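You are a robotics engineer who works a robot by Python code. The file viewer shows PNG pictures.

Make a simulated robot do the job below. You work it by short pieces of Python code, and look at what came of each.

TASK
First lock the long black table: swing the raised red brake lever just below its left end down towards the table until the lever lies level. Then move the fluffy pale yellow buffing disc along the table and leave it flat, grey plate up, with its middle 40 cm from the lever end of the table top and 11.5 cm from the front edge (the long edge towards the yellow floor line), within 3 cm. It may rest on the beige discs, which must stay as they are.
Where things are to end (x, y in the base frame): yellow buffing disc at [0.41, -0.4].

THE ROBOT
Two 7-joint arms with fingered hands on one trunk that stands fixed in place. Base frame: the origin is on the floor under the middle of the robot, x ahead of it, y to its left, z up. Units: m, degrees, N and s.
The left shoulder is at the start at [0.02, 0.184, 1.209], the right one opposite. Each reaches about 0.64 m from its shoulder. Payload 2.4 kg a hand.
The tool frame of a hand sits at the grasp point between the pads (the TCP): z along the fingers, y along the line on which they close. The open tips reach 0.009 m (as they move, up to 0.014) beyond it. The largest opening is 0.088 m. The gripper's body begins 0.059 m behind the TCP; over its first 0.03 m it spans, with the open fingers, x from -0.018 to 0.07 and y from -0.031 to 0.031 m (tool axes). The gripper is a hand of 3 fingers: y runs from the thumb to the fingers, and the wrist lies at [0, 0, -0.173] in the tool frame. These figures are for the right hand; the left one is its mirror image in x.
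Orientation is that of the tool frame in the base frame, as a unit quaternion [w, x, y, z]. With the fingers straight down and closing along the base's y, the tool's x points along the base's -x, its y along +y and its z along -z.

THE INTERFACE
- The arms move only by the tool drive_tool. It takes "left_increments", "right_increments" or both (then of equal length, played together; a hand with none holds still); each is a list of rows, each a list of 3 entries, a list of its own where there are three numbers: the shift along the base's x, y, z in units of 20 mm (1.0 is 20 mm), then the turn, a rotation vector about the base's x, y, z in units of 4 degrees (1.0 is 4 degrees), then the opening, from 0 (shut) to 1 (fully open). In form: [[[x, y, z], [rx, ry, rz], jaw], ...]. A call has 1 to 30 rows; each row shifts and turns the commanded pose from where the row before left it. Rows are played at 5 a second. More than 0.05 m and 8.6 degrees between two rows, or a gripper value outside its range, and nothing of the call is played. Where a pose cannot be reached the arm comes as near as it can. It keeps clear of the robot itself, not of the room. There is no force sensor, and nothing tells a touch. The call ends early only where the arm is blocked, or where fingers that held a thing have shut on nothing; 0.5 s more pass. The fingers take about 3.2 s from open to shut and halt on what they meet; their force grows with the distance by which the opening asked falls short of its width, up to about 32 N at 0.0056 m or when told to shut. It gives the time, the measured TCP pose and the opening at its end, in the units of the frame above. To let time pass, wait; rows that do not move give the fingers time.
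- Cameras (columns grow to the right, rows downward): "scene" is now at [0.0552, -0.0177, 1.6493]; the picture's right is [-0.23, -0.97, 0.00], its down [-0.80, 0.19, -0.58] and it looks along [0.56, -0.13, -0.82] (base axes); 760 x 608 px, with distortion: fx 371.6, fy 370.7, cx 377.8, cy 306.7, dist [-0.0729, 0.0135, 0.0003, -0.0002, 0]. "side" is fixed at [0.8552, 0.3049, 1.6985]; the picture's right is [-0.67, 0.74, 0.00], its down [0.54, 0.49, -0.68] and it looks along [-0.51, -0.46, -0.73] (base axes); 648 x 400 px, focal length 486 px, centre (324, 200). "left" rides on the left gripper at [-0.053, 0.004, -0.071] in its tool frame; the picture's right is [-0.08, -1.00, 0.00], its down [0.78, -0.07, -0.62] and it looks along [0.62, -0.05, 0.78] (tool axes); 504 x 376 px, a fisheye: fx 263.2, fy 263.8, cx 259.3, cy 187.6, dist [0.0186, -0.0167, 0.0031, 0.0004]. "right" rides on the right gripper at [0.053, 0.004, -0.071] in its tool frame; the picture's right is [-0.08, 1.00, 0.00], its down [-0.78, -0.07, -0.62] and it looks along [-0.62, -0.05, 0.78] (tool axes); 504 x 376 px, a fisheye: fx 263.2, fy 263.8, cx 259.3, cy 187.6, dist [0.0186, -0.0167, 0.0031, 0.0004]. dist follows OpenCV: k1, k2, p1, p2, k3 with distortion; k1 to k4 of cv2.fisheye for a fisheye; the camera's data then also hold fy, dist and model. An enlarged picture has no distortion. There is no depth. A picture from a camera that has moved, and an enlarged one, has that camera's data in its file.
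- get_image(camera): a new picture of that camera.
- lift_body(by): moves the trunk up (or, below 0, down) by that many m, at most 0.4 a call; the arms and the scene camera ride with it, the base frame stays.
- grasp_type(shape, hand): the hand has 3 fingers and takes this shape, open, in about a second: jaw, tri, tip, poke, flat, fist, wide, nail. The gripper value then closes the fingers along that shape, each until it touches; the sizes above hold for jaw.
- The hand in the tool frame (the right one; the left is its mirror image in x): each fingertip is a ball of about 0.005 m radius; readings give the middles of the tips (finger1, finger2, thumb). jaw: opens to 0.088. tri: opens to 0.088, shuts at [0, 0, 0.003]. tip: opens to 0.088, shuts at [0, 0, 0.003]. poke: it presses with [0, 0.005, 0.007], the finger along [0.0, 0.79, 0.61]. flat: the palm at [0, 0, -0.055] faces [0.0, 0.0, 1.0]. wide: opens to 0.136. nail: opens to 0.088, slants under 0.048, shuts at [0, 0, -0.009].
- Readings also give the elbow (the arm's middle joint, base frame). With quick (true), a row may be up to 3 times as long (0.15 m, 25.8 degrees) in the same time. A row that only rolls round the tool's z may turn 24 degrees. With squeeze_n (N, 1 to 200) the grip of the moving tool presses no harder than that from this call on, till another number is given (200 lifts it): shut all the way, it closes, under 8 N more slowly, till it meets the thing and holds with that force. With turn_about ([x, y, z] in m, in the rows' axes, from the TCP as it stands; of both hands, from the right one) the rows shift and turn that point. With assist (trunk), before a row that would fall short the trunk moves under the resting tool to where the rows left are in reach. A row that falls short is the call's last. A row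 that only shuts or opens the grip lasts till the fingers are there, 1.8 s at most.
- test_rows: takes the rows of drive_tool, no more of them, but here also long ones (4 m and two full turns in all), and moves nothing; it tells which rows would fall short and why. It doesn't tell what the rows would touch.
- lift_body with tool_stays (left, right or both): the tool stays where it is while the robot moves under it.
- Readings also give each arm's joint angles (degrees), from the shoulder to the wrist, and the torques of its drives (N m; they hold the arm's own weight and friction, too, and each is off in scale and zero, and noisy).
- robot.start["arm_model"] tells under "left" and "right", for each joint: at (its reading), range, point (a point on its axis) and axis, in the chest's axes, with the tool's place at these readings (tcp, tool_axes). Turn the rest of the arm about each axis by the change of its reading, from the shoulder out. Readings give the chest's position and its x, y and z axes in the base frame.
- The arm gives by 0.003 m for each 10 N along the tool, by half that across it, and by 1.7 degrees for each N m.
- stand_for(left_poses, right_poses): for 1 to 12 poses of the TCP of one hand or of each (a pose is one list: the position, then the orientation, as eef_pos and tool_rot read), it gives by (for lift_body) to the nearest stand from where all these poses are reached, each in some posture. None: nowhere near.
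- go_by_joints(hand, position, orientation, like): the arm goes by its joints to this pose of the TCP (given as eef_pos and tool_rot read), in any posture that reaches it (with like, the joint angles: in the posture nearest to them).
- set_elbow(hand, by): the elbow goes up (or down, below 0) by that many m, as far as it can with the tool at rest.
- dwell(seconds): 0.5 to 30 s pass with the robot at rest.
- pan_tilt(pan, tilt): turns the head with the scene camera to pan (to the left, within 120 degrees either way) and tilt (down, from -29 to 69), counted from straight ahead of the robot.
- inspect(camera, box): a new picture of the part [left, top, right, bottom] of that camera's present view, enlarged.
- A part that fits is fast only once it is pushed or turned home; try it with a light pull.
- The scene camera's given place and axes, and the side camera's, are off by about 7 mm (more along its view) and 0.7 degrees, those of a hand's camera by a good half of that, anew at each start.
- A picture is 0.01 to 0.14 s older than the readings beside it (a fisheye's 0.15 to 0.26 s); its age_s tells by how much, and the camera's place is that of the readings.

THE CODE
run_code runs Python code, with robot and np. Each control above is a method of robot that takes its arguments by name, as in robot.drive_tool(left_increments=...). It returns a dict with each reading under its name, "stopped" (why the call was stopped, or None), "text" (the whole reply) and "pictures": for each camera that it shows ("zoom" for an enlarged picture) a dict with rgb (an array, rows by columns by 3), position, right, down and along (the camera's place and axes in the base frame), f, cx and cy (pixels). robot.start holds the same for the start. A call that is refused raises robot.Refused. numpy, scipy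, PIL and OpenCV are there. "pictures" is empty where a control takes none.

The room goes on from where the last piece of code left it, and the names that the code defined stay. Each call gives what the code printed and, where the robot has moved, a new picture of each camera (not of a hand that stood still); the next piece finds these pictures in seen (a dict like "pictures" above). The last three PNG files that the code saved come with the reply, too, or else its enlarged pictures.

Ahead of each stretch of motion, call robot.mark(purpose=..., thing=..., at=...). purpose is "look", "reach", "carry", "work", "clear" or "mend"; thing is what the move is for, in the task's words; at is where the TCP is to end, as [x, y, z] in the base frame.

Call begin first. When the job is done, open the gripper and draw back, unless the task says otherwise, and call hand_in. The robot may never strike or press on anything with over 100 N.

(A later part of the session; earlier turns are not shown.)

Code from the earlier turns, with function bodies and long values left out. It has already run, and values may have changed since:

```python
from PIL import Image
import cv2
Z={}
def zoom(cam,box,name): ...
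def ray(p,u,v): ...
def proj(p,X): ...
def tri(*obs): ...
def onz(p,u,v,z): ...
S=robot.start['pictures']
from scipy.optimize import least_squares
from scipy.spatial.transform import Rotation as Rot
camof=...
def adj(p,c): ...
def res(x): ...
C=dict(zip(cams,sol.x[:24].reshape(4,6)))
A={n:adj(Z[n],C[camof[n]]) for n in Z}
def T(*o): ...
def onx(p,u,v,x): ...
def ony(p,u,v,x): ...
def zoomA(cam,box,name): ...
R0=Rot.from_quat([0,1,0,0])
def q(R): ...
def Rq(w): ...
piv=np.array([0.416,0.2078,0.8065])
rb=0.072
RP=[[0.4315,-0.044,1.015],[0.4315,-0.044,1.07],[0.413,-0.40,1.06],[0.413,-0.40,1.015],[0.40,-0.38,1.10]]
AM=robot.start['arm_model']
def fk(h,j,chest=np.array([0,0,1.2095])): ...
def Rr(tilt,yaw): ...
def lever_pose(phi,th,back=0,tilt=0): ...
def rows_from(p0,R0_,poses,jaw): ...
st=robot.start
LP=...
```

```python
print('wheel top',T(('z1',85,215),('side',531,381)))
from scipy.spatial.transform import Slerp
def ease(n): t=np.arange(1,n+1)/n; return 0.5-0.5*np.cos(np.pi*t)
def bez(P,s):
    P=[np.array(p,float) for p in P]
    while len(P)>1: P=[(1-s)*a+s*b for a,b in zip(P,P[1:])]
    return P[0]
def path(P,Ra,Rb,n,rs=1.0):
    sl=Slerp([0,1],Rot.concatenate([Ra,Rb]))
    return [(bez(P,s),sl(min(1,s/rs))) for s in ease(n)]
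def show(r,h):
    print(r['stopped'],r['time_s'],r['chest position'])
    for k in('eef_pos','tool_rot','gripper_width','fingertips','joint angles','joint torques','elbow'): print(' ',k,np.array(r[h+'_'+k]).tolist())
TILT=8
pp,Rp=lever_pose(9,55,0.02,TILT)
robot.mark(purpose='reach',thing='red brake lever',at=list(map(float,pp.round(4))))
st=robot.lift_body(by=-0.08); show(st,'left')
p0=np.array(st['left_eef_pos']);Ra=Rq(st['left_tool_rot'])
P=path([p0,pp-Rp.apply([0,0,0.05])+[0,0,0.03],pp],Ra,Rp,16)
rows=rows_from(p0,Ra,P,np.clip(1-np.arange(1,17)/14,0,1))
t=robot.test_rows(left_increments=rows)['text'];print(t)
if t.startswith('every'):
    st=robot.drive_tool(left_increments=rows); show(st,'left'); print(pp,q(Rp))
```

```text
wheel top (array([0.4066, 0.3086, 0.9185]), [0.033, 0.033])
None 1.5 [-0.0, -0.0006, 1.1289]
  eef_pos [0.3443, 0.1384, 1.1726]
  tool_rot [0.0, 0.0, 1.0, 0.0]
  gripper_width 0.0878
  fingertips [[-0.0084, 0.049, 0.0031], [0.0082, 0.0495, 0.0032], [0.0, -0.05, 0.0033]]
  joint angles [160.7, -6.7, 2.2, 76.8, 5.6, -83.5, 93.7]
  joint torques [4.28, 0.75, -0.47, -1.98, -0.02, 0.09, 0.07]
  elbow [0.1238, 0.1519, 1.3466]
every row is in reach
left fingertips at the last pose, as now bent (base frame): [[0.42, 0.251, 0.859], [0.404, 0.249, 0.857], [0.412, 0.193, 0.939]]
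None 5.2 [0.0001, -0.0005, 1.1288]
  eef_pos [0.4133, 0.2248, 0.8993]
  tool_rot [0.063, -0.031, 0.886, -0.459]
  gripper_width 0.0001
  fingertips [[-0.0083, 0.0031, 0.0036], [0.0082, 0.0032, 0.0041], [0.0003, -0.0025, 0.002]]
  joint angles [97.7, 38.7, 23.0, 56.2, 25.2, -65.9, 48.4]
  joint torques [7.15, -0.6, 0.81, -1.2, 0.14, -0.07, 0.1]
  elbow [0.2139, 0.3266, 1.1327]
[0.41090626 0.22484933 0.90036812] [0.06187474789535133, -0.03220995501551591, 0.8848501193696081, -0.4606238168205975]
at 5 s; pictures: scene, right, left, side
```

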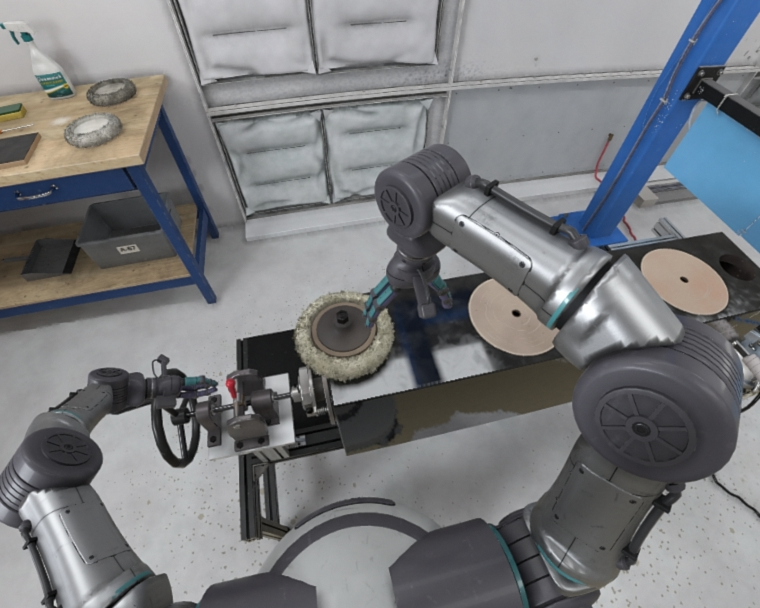

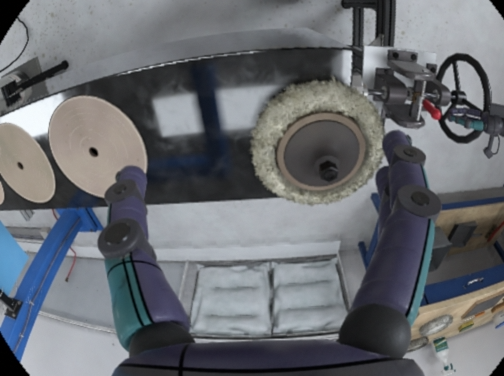

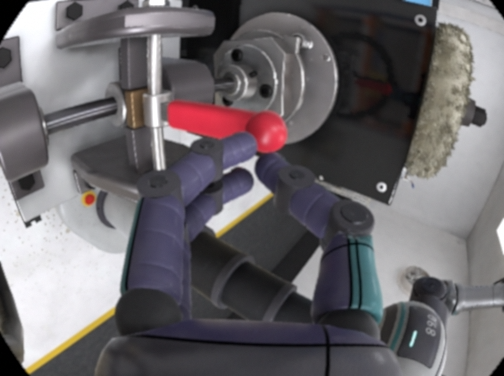

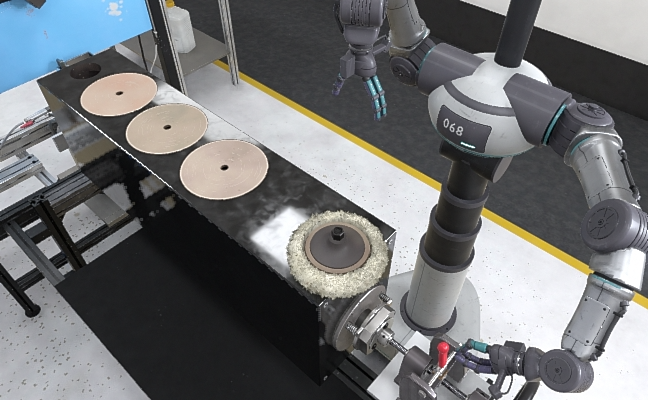

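```python
def adjcam(p,cam):
    if cam in('scene','side'): return adj(p,C[cam])
    B0=np.array([S[cam][a] for a in('right','down','along')]).T
    B=np.array([p[a] for a in('right','down','along')]).T
    M=B@B0.T
    return adj(p,np.r_[M@C[cam][:3],M@C[cam][3:]])
from PIL import ImageDraw
def zoomA(cam,box,name,marks=()):
    r=robot.inspect(camera=cam,box=box)
    p=r['pictures']['zoom']; Z[name]=p; camof[name]=cam; A[name]=adjcam(p,cam)
    im=Image.fromarray(p['rgb']);d=ImageDraw.Draw(im)
    for X in marks:
        u,v=proj(A[name],X);d.line([u-5,v,u+5,v],fill=(0,255,0));d.line([u,v-5,u,v+5],fill=(0,255,0))
    im.save(name+'.png');return r
def tips(r,h): return np.array(r[h+'_eef_pos'])+Rq(r[h+'_tool_rot']).apply(np.array(r[h+'_fingertips']))
mk=[[0.4164,0.1971,0.8776],piv,*tips(st,'left')]
zoomA('left',[130,60,330,220],'a1',mk)
zoomA('scene',[180,355,270,425],'a2',mk)
r=zoomA('side',[420,325,520,400],'a3',mk);print(r['text'])
```

```text
5.33 times; it has an f, cx and cy of its own
at 5 s; pictures: a1.png, a2.png, a3.png
```

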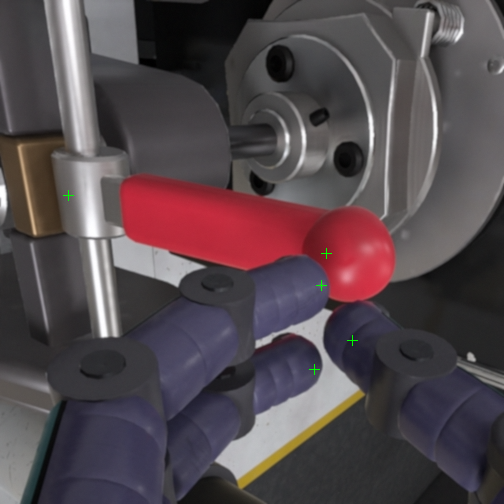

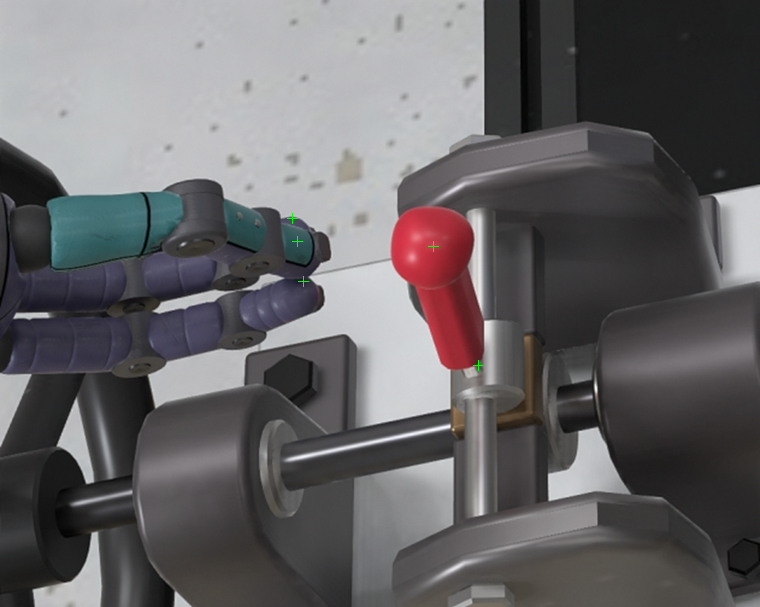

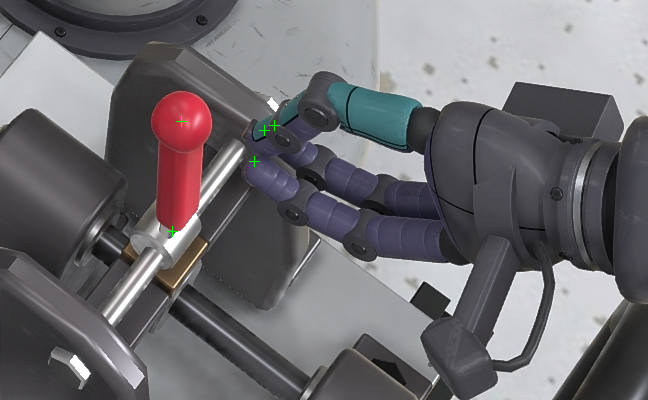

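```python
pL=np.array(st['left_eef_pos']);RL=Rq(st['left_tool_rot'])
print(Z['a1']['f'],RL.inv().apply(Z['a1']['position']-pL),RL.inv().apply(A['a1']['position']-pL))
print('start cam in tool',Rq(robot.start['left_tool_rot']).inv().apply(S['left']['position']-np.array(robot.start['left_eef_pos'])))
nom=np.array([[-.008,.005,.003],[.008,.005,.003],[0,-.006,.003]])
W=pL+RL.apply(nom);print(W.round(4))
for n in('a1','a2','a3'): print(n,[proj(A[n],w).round() for w in W],[proj(Z[n],w).round() for w in W])
print('thumb',T(('a2',299,254),('a3',262,137)))
print('f1',T(('a2',296,236),('a3',259,172)))
# ball outline in the hand camera
im=Z['a1']['rgb'].astype(int);m=((im[...,0]-im[...,1]>60)&(im[...,0]>110)).astype(np.uint8)
cs=max(cv2.findContours(m,cv2.RETR_EXTERNAL,cv2.CHAIN_APPROX_NONE)[0],key=len)[:,0]
cs=cs[cs[:,0]>335]
for P_ in(Z['a1'],A['a1']):
    D=np.array([ray(P_,u,v)[1] for u,v in cs]);n_=np.linalg.lstsq(D,np.ones(len(D)),rcond=None)[0]
    ang=np.arccos(1/np.linalg.norm(n_));d=n_/np.linalg.norm(n_)
    b=P_['position']+d*0.011/np.sin(ang);print('ball',b.round(4),RL.inv().apply(b-pL).round(4))
    print('pin',onx(P_,85,150,0.425),onx(P_,101,240,0.407),'shaft',onx(P_,275,140,0.4155))
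zoomA('right',[395,70,500,160],'a4',mk)
zoomA('left',[215,115,295,205],'a5',W)
```

```text
572.1 [-0.05103733  0.00429275 -0.07104438] [-0.05114817  0.00519341 -0.07318499]
start cam in tool [-0.0526  0.0036 -0.0712]
[[0.4217 0.2262 0.8942]
 [0.4058 0.2244 0.8928]
 [0.4137 0.2189 0.9025]]
a1 [array([309., 288.]), array([304., 372.]), array([375., 337.])] [array([303., 294.]), array([298., 378.]), array([370., 343.])]
a2 [array([288., 224.]), array([296., 285.]), array([306., 233.])] [array([309., 209.]), array([317., 269.]), array([327., 218.])]
a3 [array([259., 166.]), array([279., 130.]), array([257., 123.])] [array([258., 178.]), array([278., 142.]), array([257., 135.])]
thumb (array([0.4127, 0.2224, 0.8953]), [0.0006, 0.0006])
f1 (array([0.4207, 0.2265, 0.8888]), [0.0004, 0.0004])
Traceback (most recent call last):
  File "code12", line 15, in <module>
    D=np.array([ray(P_,u,v)[1] for u,v in cs]);n_=np.linalg.lstsq(D,np.ones(len(D)),rcond=None)[0]
                                                  ~~~~~~~~~~~~~~~^^^^^^^^^^^^^^^^^^^^^^^^^^^^^^
numpy.linalg.LinAlgError: 1-dimensional array given. Array must be two-dimensional
at 5 s; pictures: none, as the robot has not moved
```

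```python
cs=[(348,207),(381,221),(395,254),(381,288),(348,302),(325,213)]
for P_ in(Z['a1'],A['a1']):
    D=np.array([ray(P_,u,v)[1] for u,v in cs]);n_=np.linalg.lstsq(D,np.ones(len(D)),rcond=None)[0]
    ang=np.arccos(1/np.linalg.norm(n_));d=n_/np.linalg.norm(n_)
    b=P_['position']+d*0.011/np.sin(ang);print('ball',b.round(4),RL.inv().apply(b-pL).round(4))
    print('pin',ony(P_,85,150,0.207),ony(P_,101,240,0.207),'shaft',onx(P_,275,140,0.4155),'nut')
print(T(('a1',348,254),('a2',432,247),('a3',181,121)))
zoomA('right',[395,70,500,160],'a4',mk)
zoomA('left',[215,115,295,205],'a5',W)
```

```text
ball [0.411  0.1779 0.8719] [ 0.0099 -0.0047  0.0533]
pin [0.4284 0.207  0.8171] [0.408  0.207  0.8189] shaft [0.4155 0.0818 0.7703] nut
ball [0.4109 0.1801 0.8724] [ 0.0097 -0.0038  0.0512]
pin [0.4278 0.207  0.8144] [0.4068 0.207  0.8161] shaft [0.4155 0.0833 0.7704] nut
(array([0.4166, 0.1965, 0.8805]), [0.0016, 0.0016, 0.0014])
at 5 s; pictures: a4.png, a5.png
```

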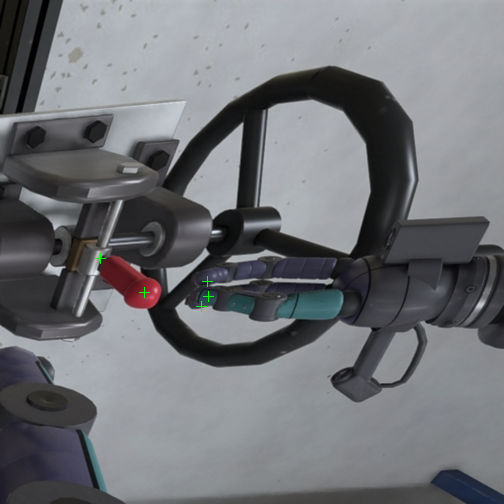

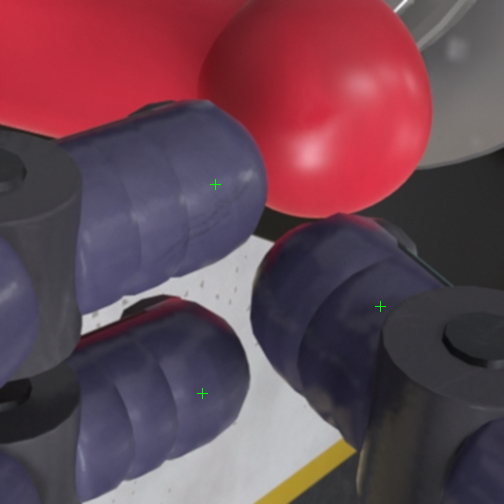

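```python
piv=np.array([0.4158,0.2068,0.812])
def lever_pose(phi,th,back=0,tilt=TILT):
    R=Rot.from_euler('x',-th,degrees=True)*Rot.from_euler('y',-tilt,degrees=True)*R0
    b=piv+rb*np.array([0,-np.sin(np.radians(phi)),np.cos(np.radians(phi))])
    return b-R.apply([0,0.0015,0.0175+back]),R
P=[lever_pose(9,55,b) for b in(0.014,0.007,0.001)]
for phi in [13,18,24,30,36,42,48,54,60,66,72,77,82,86,89,90]:
    P.append(lever_pose(phi,55-47*(phi-9)/81))
rows=rows_from(pp,Rp,P,0)
t=robot.test_rows(left_increments=rows)['text'];print(t)
if t.startswith('every'):
    robot.mark(purpose='work',thing='red brake lever',at=list(map(float,P[-1][0].round(4))))
    st=robot.drive_tool(left_increments=rows); show(st,'left'); cmdL=P[-1]; print(cmdL[0],q(cmdL[1]))
    zoomA('left',[110,40,340,220],'b1')
    zoomA('scene',[215,350,315,435],'b2')
    zoomA('side',[380,315,480,400],'b3')
```

```text
every row is in reach
left fingertips at the last pose, as now bent (base frame): [[0.422, 0.138, 0.827], [0.406, 0.138, 0.824], [0.414, 0.132, 0.827]]
None 9.5 [0.0001, -0.0006, 1.1288]
  eef_pos [0.4135, 0.1352, 0.8293]
  tool_rot [0.07, -0.004, 0.995, -0.071]
  gripper_width 0.0001
  fingertips [[-0.0084, -0.0029, 0.0008], [0.0077, -0.0041, 0.0017], [-0.0003, 0.0054, -0.0018]]
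  joint angles [107.5, -4.3, 0.3, 77.2, 21.7, -23.0, 75.3]
  joint torques [6.94, 0.25, -0.26, -1.71, 0.0, 0.06, 0.08]
  elbow [0.2563, 0.1663, 1.1737]
[0.41336447 0.13572642 0.8293698 ] [0.06958655048003273, -0.004865965629214843, 0.9951340343707852, -0.06958655048003273]
at 10 s; pictures: scene, left, side, b1.png, b2.png, b3.png
```

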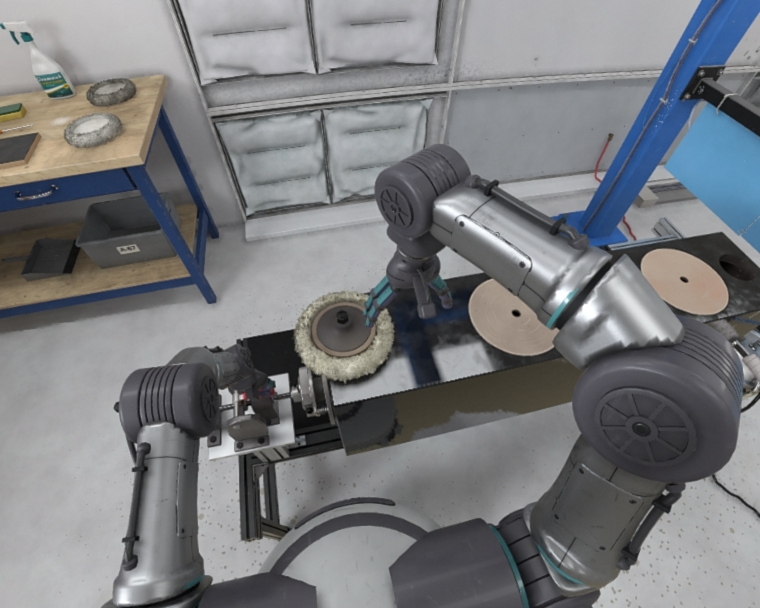

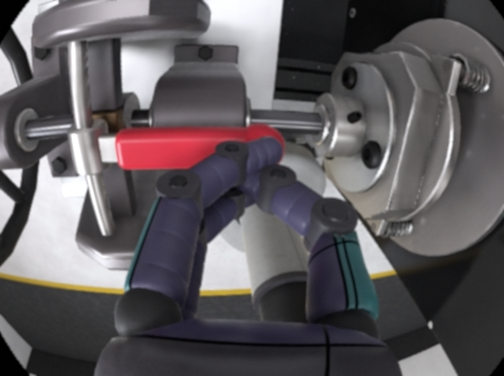

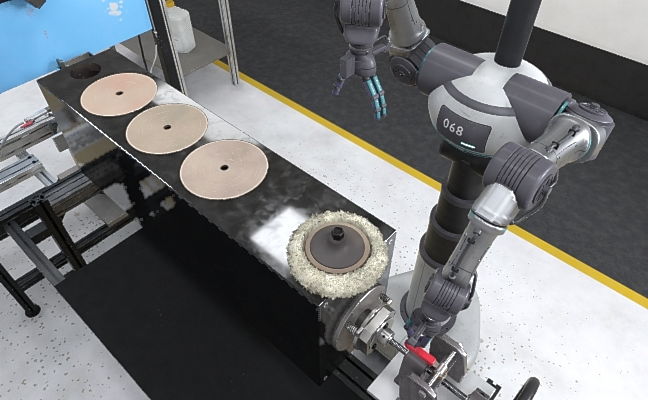

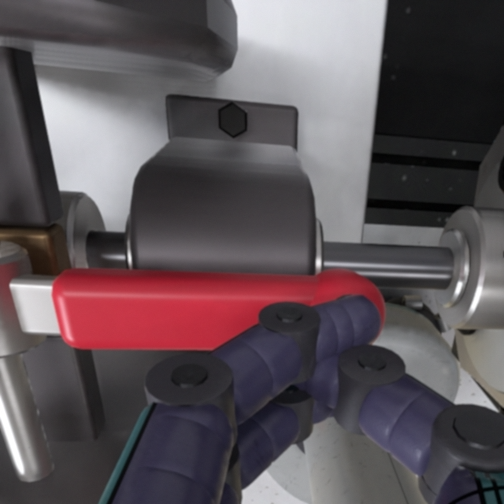

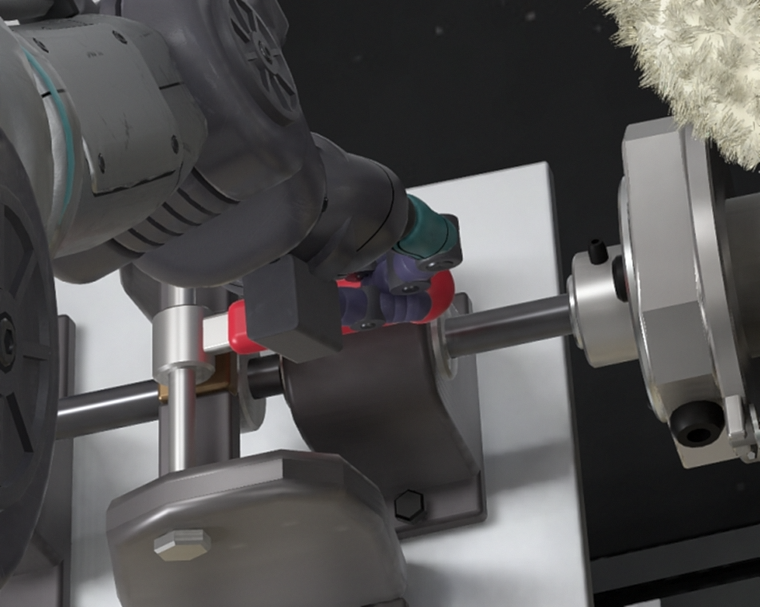

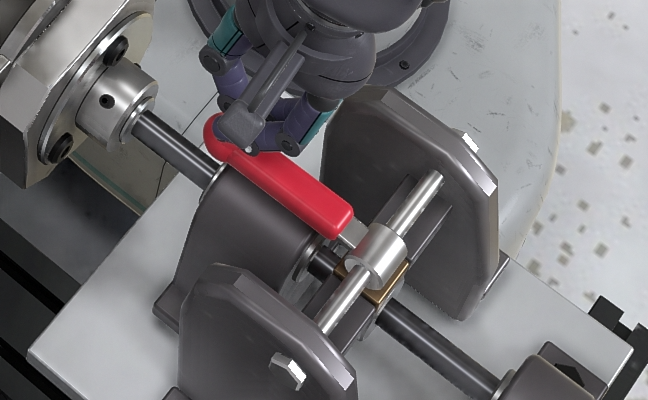

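```python
pc=np.array([0.416,0.2078,0.8065])
def ang(b,p=pc): return np.degrees(np.arctan2(b[2]-p[2],p[1]-b[1])).round(1), np.hypot(b[2]-p[2],p[1]-b[1]).round(4)
b=T(('b2',423,293),('b3',226,135));print(b,ang(b[0]))
b=onx(A['b1'],343,312,0.416);print(b,ang(b,piv))
mk=[pc+rb*np.array([0,-np.cos(a),np.sin(a)]) for a in np.radians([0,5,10])]+[pc]
zoomA('side',[400,335,460,380],'b4',mk)
zoomA('scene',[235,375,285,415],'b5',mk)
```

```text
(array([0.4155, 0.1336, 0.806 ]), [0.0005, 0.0005]) (np.float64(-0.4), np.float64(0.0742))
[0.416  0.1329 0.8076] (np.float64(-3.4), np.float64(0.074))
at 12 s; pictures: b4.png, b5.png
```

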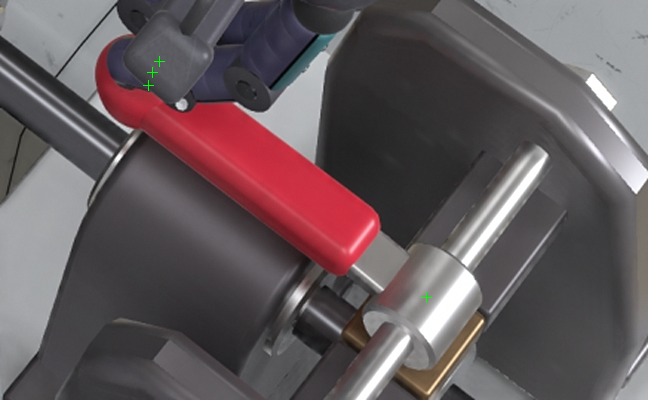

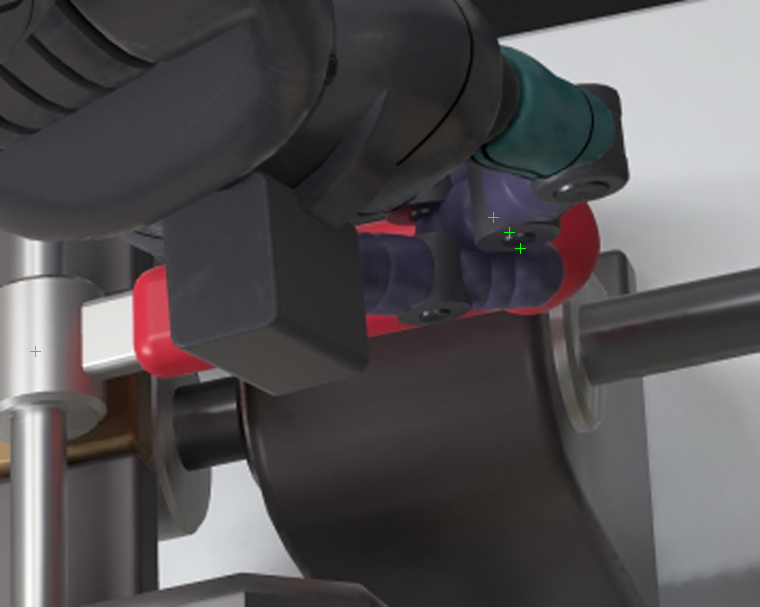

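```python
pe=np.array([0.37,0.24,1.00])
P=path([cmdL[0],cmdL[0]+[-0.005,0.01,0.09],pe],cmdL[1],cmdL[1],10)
rows=rows_from(*cmdL,P,[0,0,.3,.6,.9,1,1,1,1,1])
robot.mark(purpose='clear',thing='red brake lever',at=pe.tolist())
st=robot.drive_tool(left_increments=rows); show(st,'left'); cmdL=P[-1]
p0=np.array(st['right_eef_pos']);Ra=Rq(st['right_tool_rot'])
Rg=Rr(10,0);pg=np.array([0.428,-0.044,1.058])
P=path([p0,pg+[-0.01,0,0.08],pg],Ra,Rg,11)
rows=rows_from(p0,Ra,P,np.linspace(0.93,0.5,11))
rest=[(np.array(p),Rr(10,y)) for p,y in[([0.431,-0.044,1.02],0),([0.431,-0.044,1.06],0),([0.413,-0.40,1.06],-15),([0.413,-0.40,1.02],-15),([0.39,-0.39,1.11],-15)]]
t=robot.test_rows(right_increments=rows_from(p0,Ra,P+rest,0.5))['text'];print(t)
if t.startswith('every'):
    robot.mark(purpose='reach',thing='yellow buffing disc',at=[0.431,-0.044,1.021])
    st=robot.drive_tool(right_increments=rows); show(st,'right'); cmdR=P[-1]
nut=[[0.4315,-0.0439,1.0267]]
zoomA('side',[390,325,470,390],'c1',mk)
zoomA('right',[150,70,370,230],'c2',nut+list(tips(st,'right')))
zoomA('side',[295,175,385,260],'c3',nut+list(tips(st,'right')))
```

```text
None 14.6 [0.001, -0.0011, 1.1295]
  eef_pos [0.3706, 0.2383, 0.9989]
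  tool_rot [0.07, -0.004, 0.995, -0.069]
  gripper_width 0.0877
  fingertips [[-0.0077, 0.0492, 0.0041], [0.0081, 0.0487, 0.0049], [0.0003, -0.0506, 0.002]]
  joint angles [145.3, 9.2, -10.0, 99.6, 12.5, -39.4, 67.6]
  joint torques [5.19, -1.3, -0.04, -2.09, 0.03, 0.13, 0.07]
  elbow [0.1758, 0.2297, 1.3084]
every row is in reach
right fingertips at the last pose, as now bent (base frame): [[0.395, -0.341, 1.104], [0.41, -0.345, 1.107], [0.377, -0.439, 1.107]]
None 17.1 [0.001, -0.0011, 1.1295]
  eef_pos [0.4285, -0.0443, 1.0568]
  tool_rot [0.086, 0.0, 0.996, -0.002]
  gripper_width 0.0451
  fingertips [[0.008, 0.028, 0.0042], [-0.0085, 0.0281, 0.0047], [-0.0001, -0.0296, 0.0024]]
  joint angles [133.7, -5.9, 28.9, 65.6, -23.5, -62.8, -57.3]
  joint torques [6.51, 1.1, 1.09, -2.31, 0.0, 0.1, 0.04]
  elbow [0.2081, -0.1468, 1.2762]
at 17 s; pictures: scene, right, left, side, c1.png, c2.png, c3.png
```

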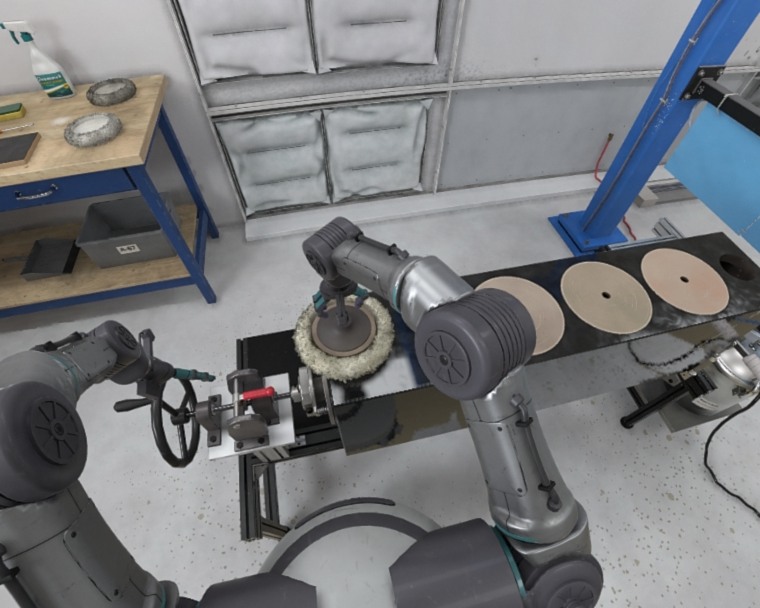

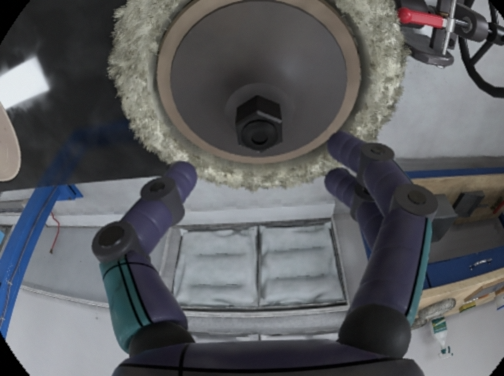

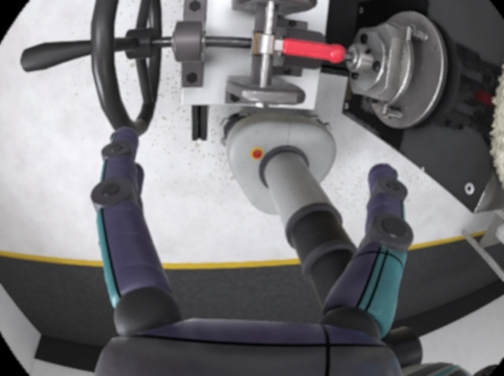

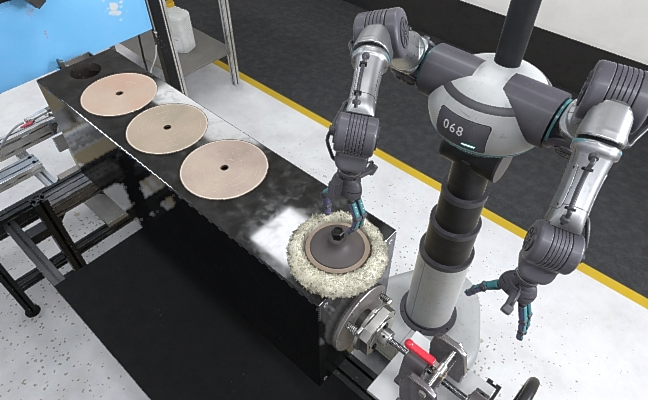

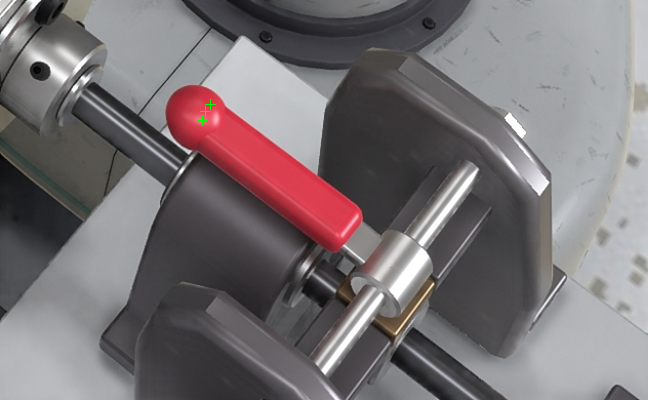

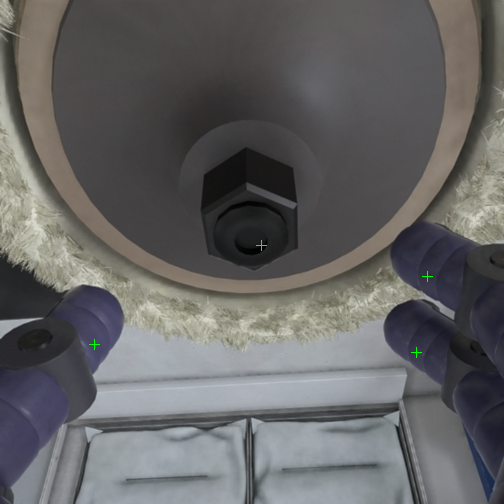

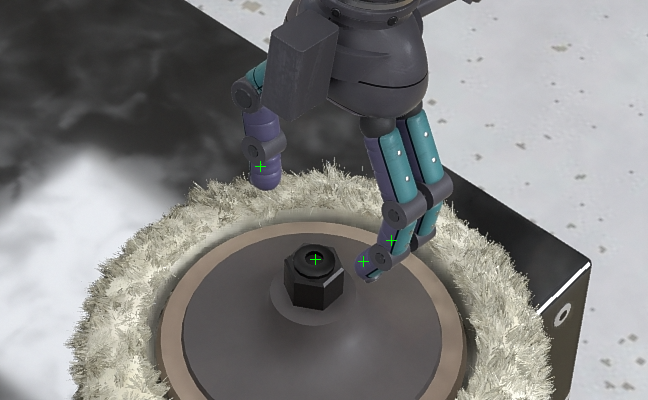

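```python
W=tips(st,'right');print(W.round(4))
zoomA('scene',[305,280,380,340],'d1',nut+list(W))
zoomA('side',[310,195,375,245],'d2',nut+list(W))
zoomA('scene',[235,375,285,415],'d3',mk)
pR=np.array(st['right_eef_pos']);RR=Rq(st['right_tool_rot'])
print(RR.inv().apply(Z['c2']['position']-pR),Z['c2']['f'])
print([proj(Z['c2'],w).round() for w in W])
```

```text
[[ 0.4213 -0.0163  1.0512]
 [ 0.4377 -0.0162  1.0535]
 [ 0.429  -0.0739  1.0546]]
[ 0.05481002  0.00303279 -0.07177001] 529.3
[array([425., 266.]), array([414., 343.]), array([ 93., 335.])]
at 17 s; pictures: d1.png, d2.png, d3.png
```

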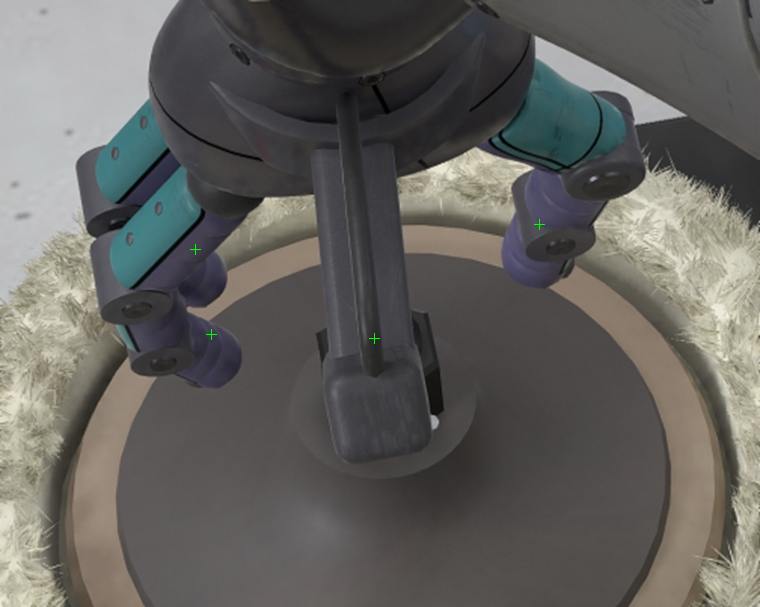

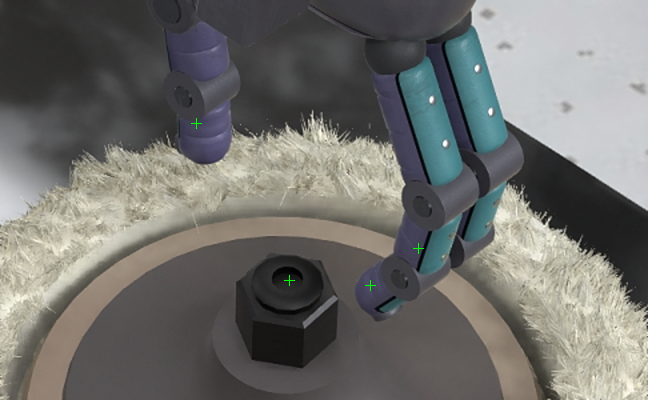

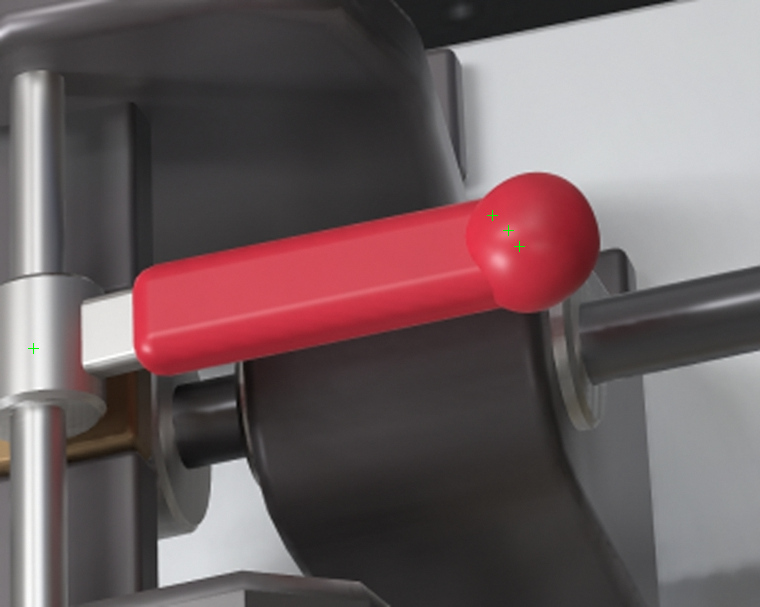

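```python
b=T(('d3',533,242),('c1',195,114));print(b,ang(b[0]))
print('thumb',T(('d1',532,257),('d2',203,141)))
print('f far',T(('d1',198,277),('d2',377,297)))
# nut in the tool frame from the hand camera alone: fit the camera to the tips, then the hexagon
hexp=lambda c,z:[np.array([c[0]+.01135*np.cos(a),c[1]+.01135*np.sin(a),z]) for a in np.radians([180,120,60,0,-60,-120])]
uv=np.array([(247,182),(297,203),(299,249),(253,271),(206,253),(201,208)])
tuv=np.array([(419,249),(409,323),(98,311)])
P0=Z['c2']
s=least_squares(lambda c:np.r_[np.ravel([proj(adj(P0,c),w) for w in W]-tuv)/3,c[:3]/.003,c[3:]/.006],np.zeros(6));print(s.x.round(4))
P1=adj(P0,s.x)
s=least_squares(lambda c:np.ravel([proj(P1,w) for w in hexp(c,c[2])]-uv),[.43,-.044,1.02]);print('hex top',s.x.round(4),s.fun.round(1))
print('bottom',onx(P1,247,148,s.x[0]-.01135))
```

```text
(array([0.416 , 0.1333, 0.8073]), [0.0004, 0.0004]) (np.float64(0.6), np.float64(0.0745))
thumb (array([ 0.4276, -0.0726,  1.0481]), [0.0006, 0.0006])
f far (array([ 0.4359, -0.0158,  1.0481]), [0.0, 0.0])
[ 0.0002 -0.0001  0.0047 -0.0022 -0.0014  0.0022]
hex top [ 0.4293 -0.0456  1.0321] [-1.2 -0.9  0.4 -0.4 -0.9 -1.3  1.6 -0.2  1.6  1.  -1.3  1.8]
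bottom [ 0.4179 -0.0454  1.0195]
at 17 s; pictures: none, as the robot has not moved
```

```python
g=np.array([0.4318,-0.0445,1.0256])
P=path([cmdR[0],g],Rg,Rg,5)+[(g,Rg)]
st=robot.drive_tool(right_increments=rows_from(*cmdR,P,[.47,.44,.41,.38,.36,0]),squeeze_n=25); show(st,'right'); cmdR=P[-1]
zoomA('right',[190,110,330,230],'e1')
zoomA('side',[310,205,375,255],'e2')
zoomA('scene',[305,285,380,345],'e3')
```

```text
None 20.1 [0.0011, -0.001, 1.1295]
  eef_pos [0.4316, -0.044, 1.0246]
  tool_rot [0.086, 0.001, 0.996, -0.002]
  gripper_width 0.0159
  fingertips [[0.008, 0.0084, 0.0035], [-0.0079, 0.0115, 0.0031], [0.0, -0.0139, 0.0019]]
  joint angles [130.1, -6.6, 27.4, 67.3, -24.4, -57.6, -56.3]
  joint torques [7.18, 0.83, 1.54, -2.81, -0.03, 0.15, -0.04]
  elbow [0.2157, -0.1431, 1.2647]
at 20 s; pictures: scene, right, side, e1.png, e2.png, e3.png
```

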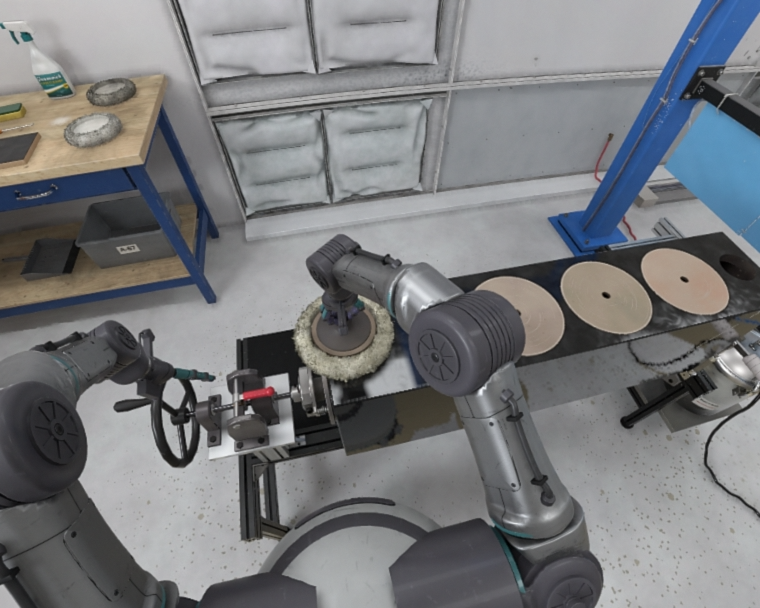

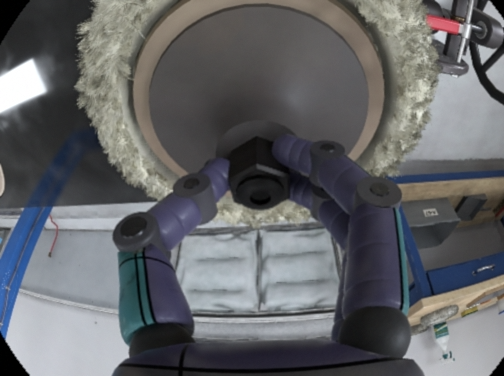

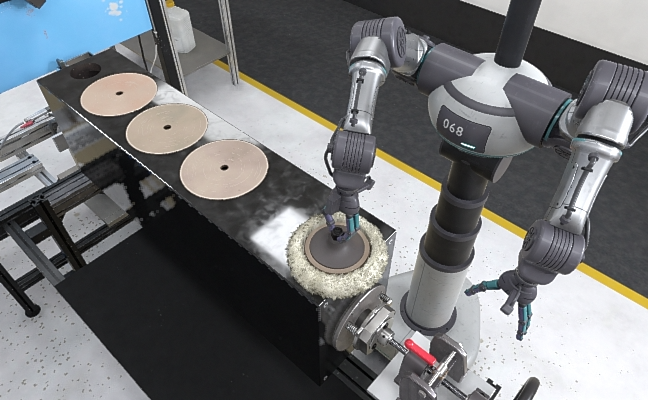

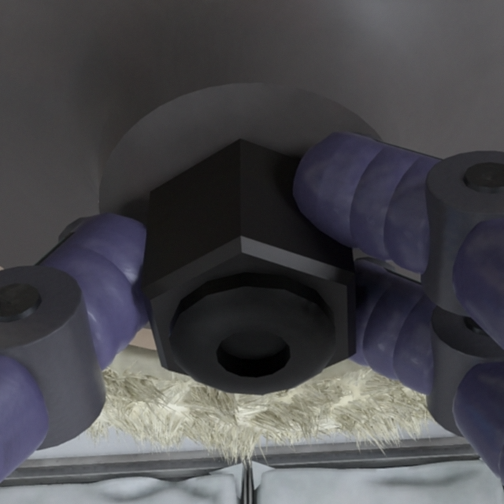

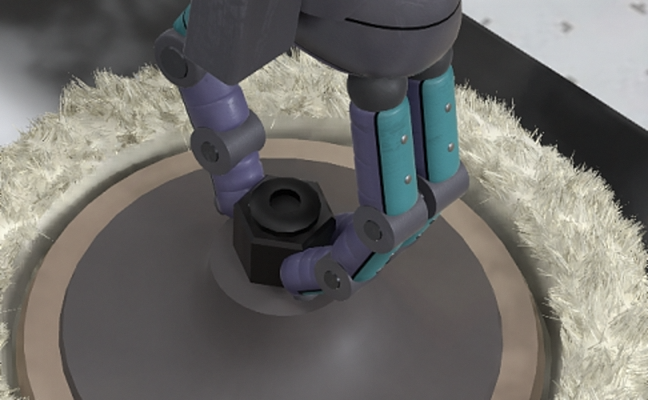

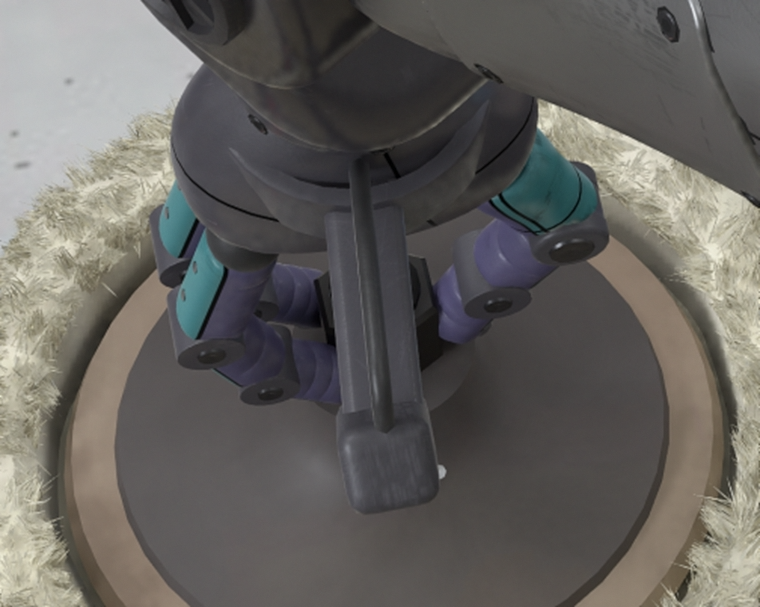

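```python
zoomA('side',[165,125,285,210],'beige_before')
robot.mark(purpose='carry',thing='yellow buffing disc',at=[0.413,-0.40,1.027])
P=path([g,g+[0,0,0.035],g+[-0.002,-0.025,0.042]],Rg,Rg,7)
st=robot.drive_tool(right_increments=rows_from(*cmdR,P,0)); show(st,'right'); cmdR=P[-1]
zoomA('right',[190,110,330,230],'f1')
zoomA('side',[255,165,395,300],'f2')
```

```text
None 21.9 [0.0012, -0.0011, 1.1295]
  eef_pos [0.4294, -0.0706, 1.0671]
  tool_rot [0.084, 0.001, 0.996, -0.002]
  gripper_width 0.0163
  fingertips [[0.008, 0.0084, 0.0035], [-0.0079, 0.0115, 0.0031], [-0.0009, -0.0131, 0.0014]]
  joint angles [135.6, -2.0, 27.8, 67.7, -23.9, -63.4, -60.1]
  joint torques [7.97, 0.38, 1.78, -3.72, 0.0, 0.06, 0.05]
  elbow [0.2039, -0.1666, 1.2825]
at 22 s; pictures: scene, right, side, beige_before.png, f1.png, f2.png
```

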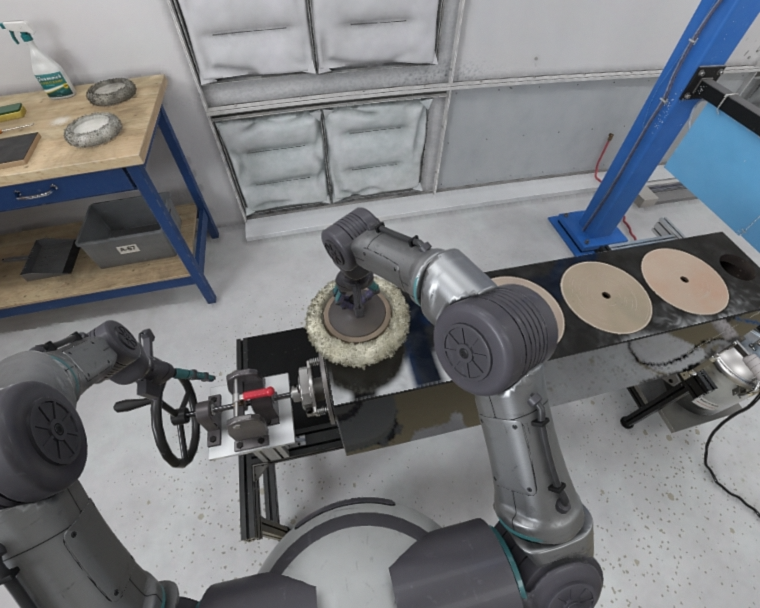

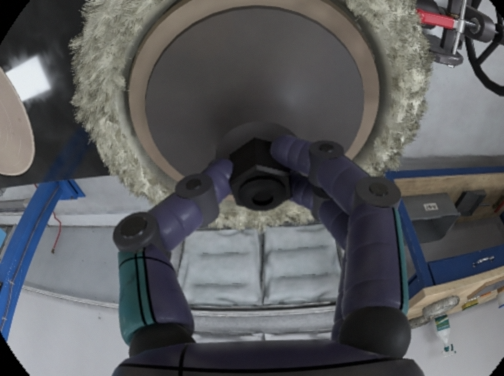

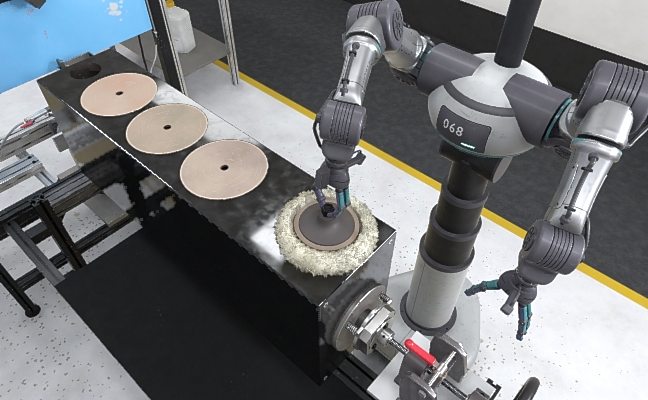

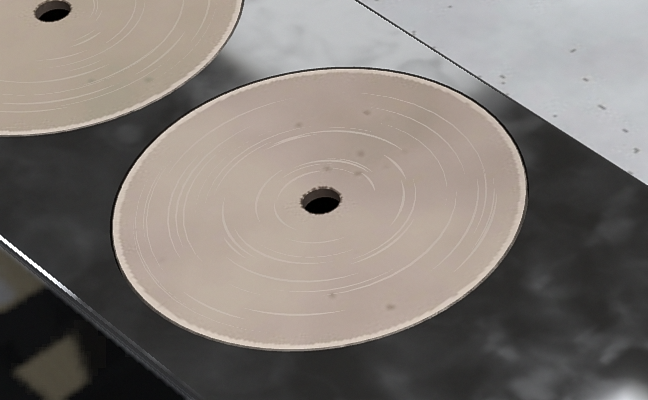

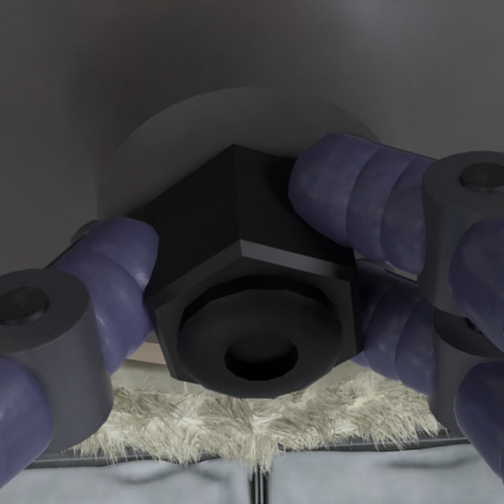

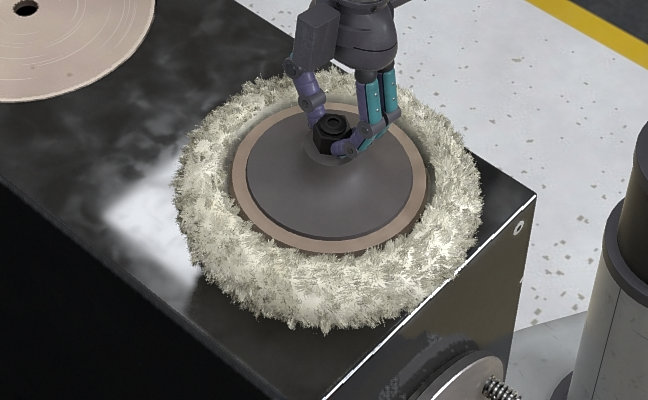

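```python
Rt=Rot.from_euler('z',-12,degrees=True)*Rot.from_euler('x',3.5,degrees=True)*Rg
pt=np.array([0.413,-0.400,1.0268])
a=cmdR[0]
# level carry that rounds off into a vertical descent
from scipy.interpolate import interp1d
c0=np.array([pt[0]+0.002,pt[1]+0.035,1.064]);c1=np.array([pt[0],pt[1],1.063]);c2=pt+[0,0,0.014]
pl=np.array([a+(c0-a)*s for s in np.linspace(0,1,50)]+[bez([c0,c1,c2],s) for s in np.linspace(0,1,30)[1:]]+[pt])
L=np.r_[0,np.cumsum(np.linalg.norm(np.diff(pl,axis=0),axis=1))]
step=np.array([5,11,17,22,26,28,28,28,28,28,28,26,23,19,15,12,9,7,6,5,4,3,2.]);s=np.cumsum(step)/step.sum()
sl=Slerp([0,1],Rot.concatenate([Rg,Rt]))
P=[(interp1d(L/L[-1],pl,axis=0)(min(x,1)),sl(min(1,x/0.9))) for x in s]
rows=rows_from(*cmdR,P,0)
t=robot.test_rows(right_increments=rows)['text'];print(t)
if t.startswith('every'):
    st=robot.drive_tool(right_increments=rows); show(st,'right'); cmdR=P[-1]
    zoomA('right',[190,110,330,230],'g1')
    zoomA('side',[150,95,290,210],'g2')
    zoomA('scene',[455,240,600,370],'g3')
```

```text
every row is in reach
right fingertips at the last pose, as now bent (base frame): [[0.408, -0.39, 1.022], [0.423, -0.391, 1.025], [0.41, -0.413, 1.024]]
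None 27.3 [0.0012, -0.0013, 1.1295]
  eef_pos [0.4119, -0.399, 1.0265]
  tool_rot [0.091, 0.105, 0.99, 0.021]
  gripper_width 0.0163
  fingertips [[0.008, 0.0084, 0.0035], [-0.0079, 0.0115, 0.0031], [-0.0009, -0.0131, 0.0014]]
  joint angles [133.3, 40.7, 10.0, 58.5, -31.8, -64.1, -93.1]
  joint torques [7.15, -3.31, 2.59, -2.71, 0.07, 0.2, 0.09]
  elbow [0.1713, -0.3382, 1.2373]
at 27 s; pictures: scene, right, side, g1.png, g2.png, g3.png
```

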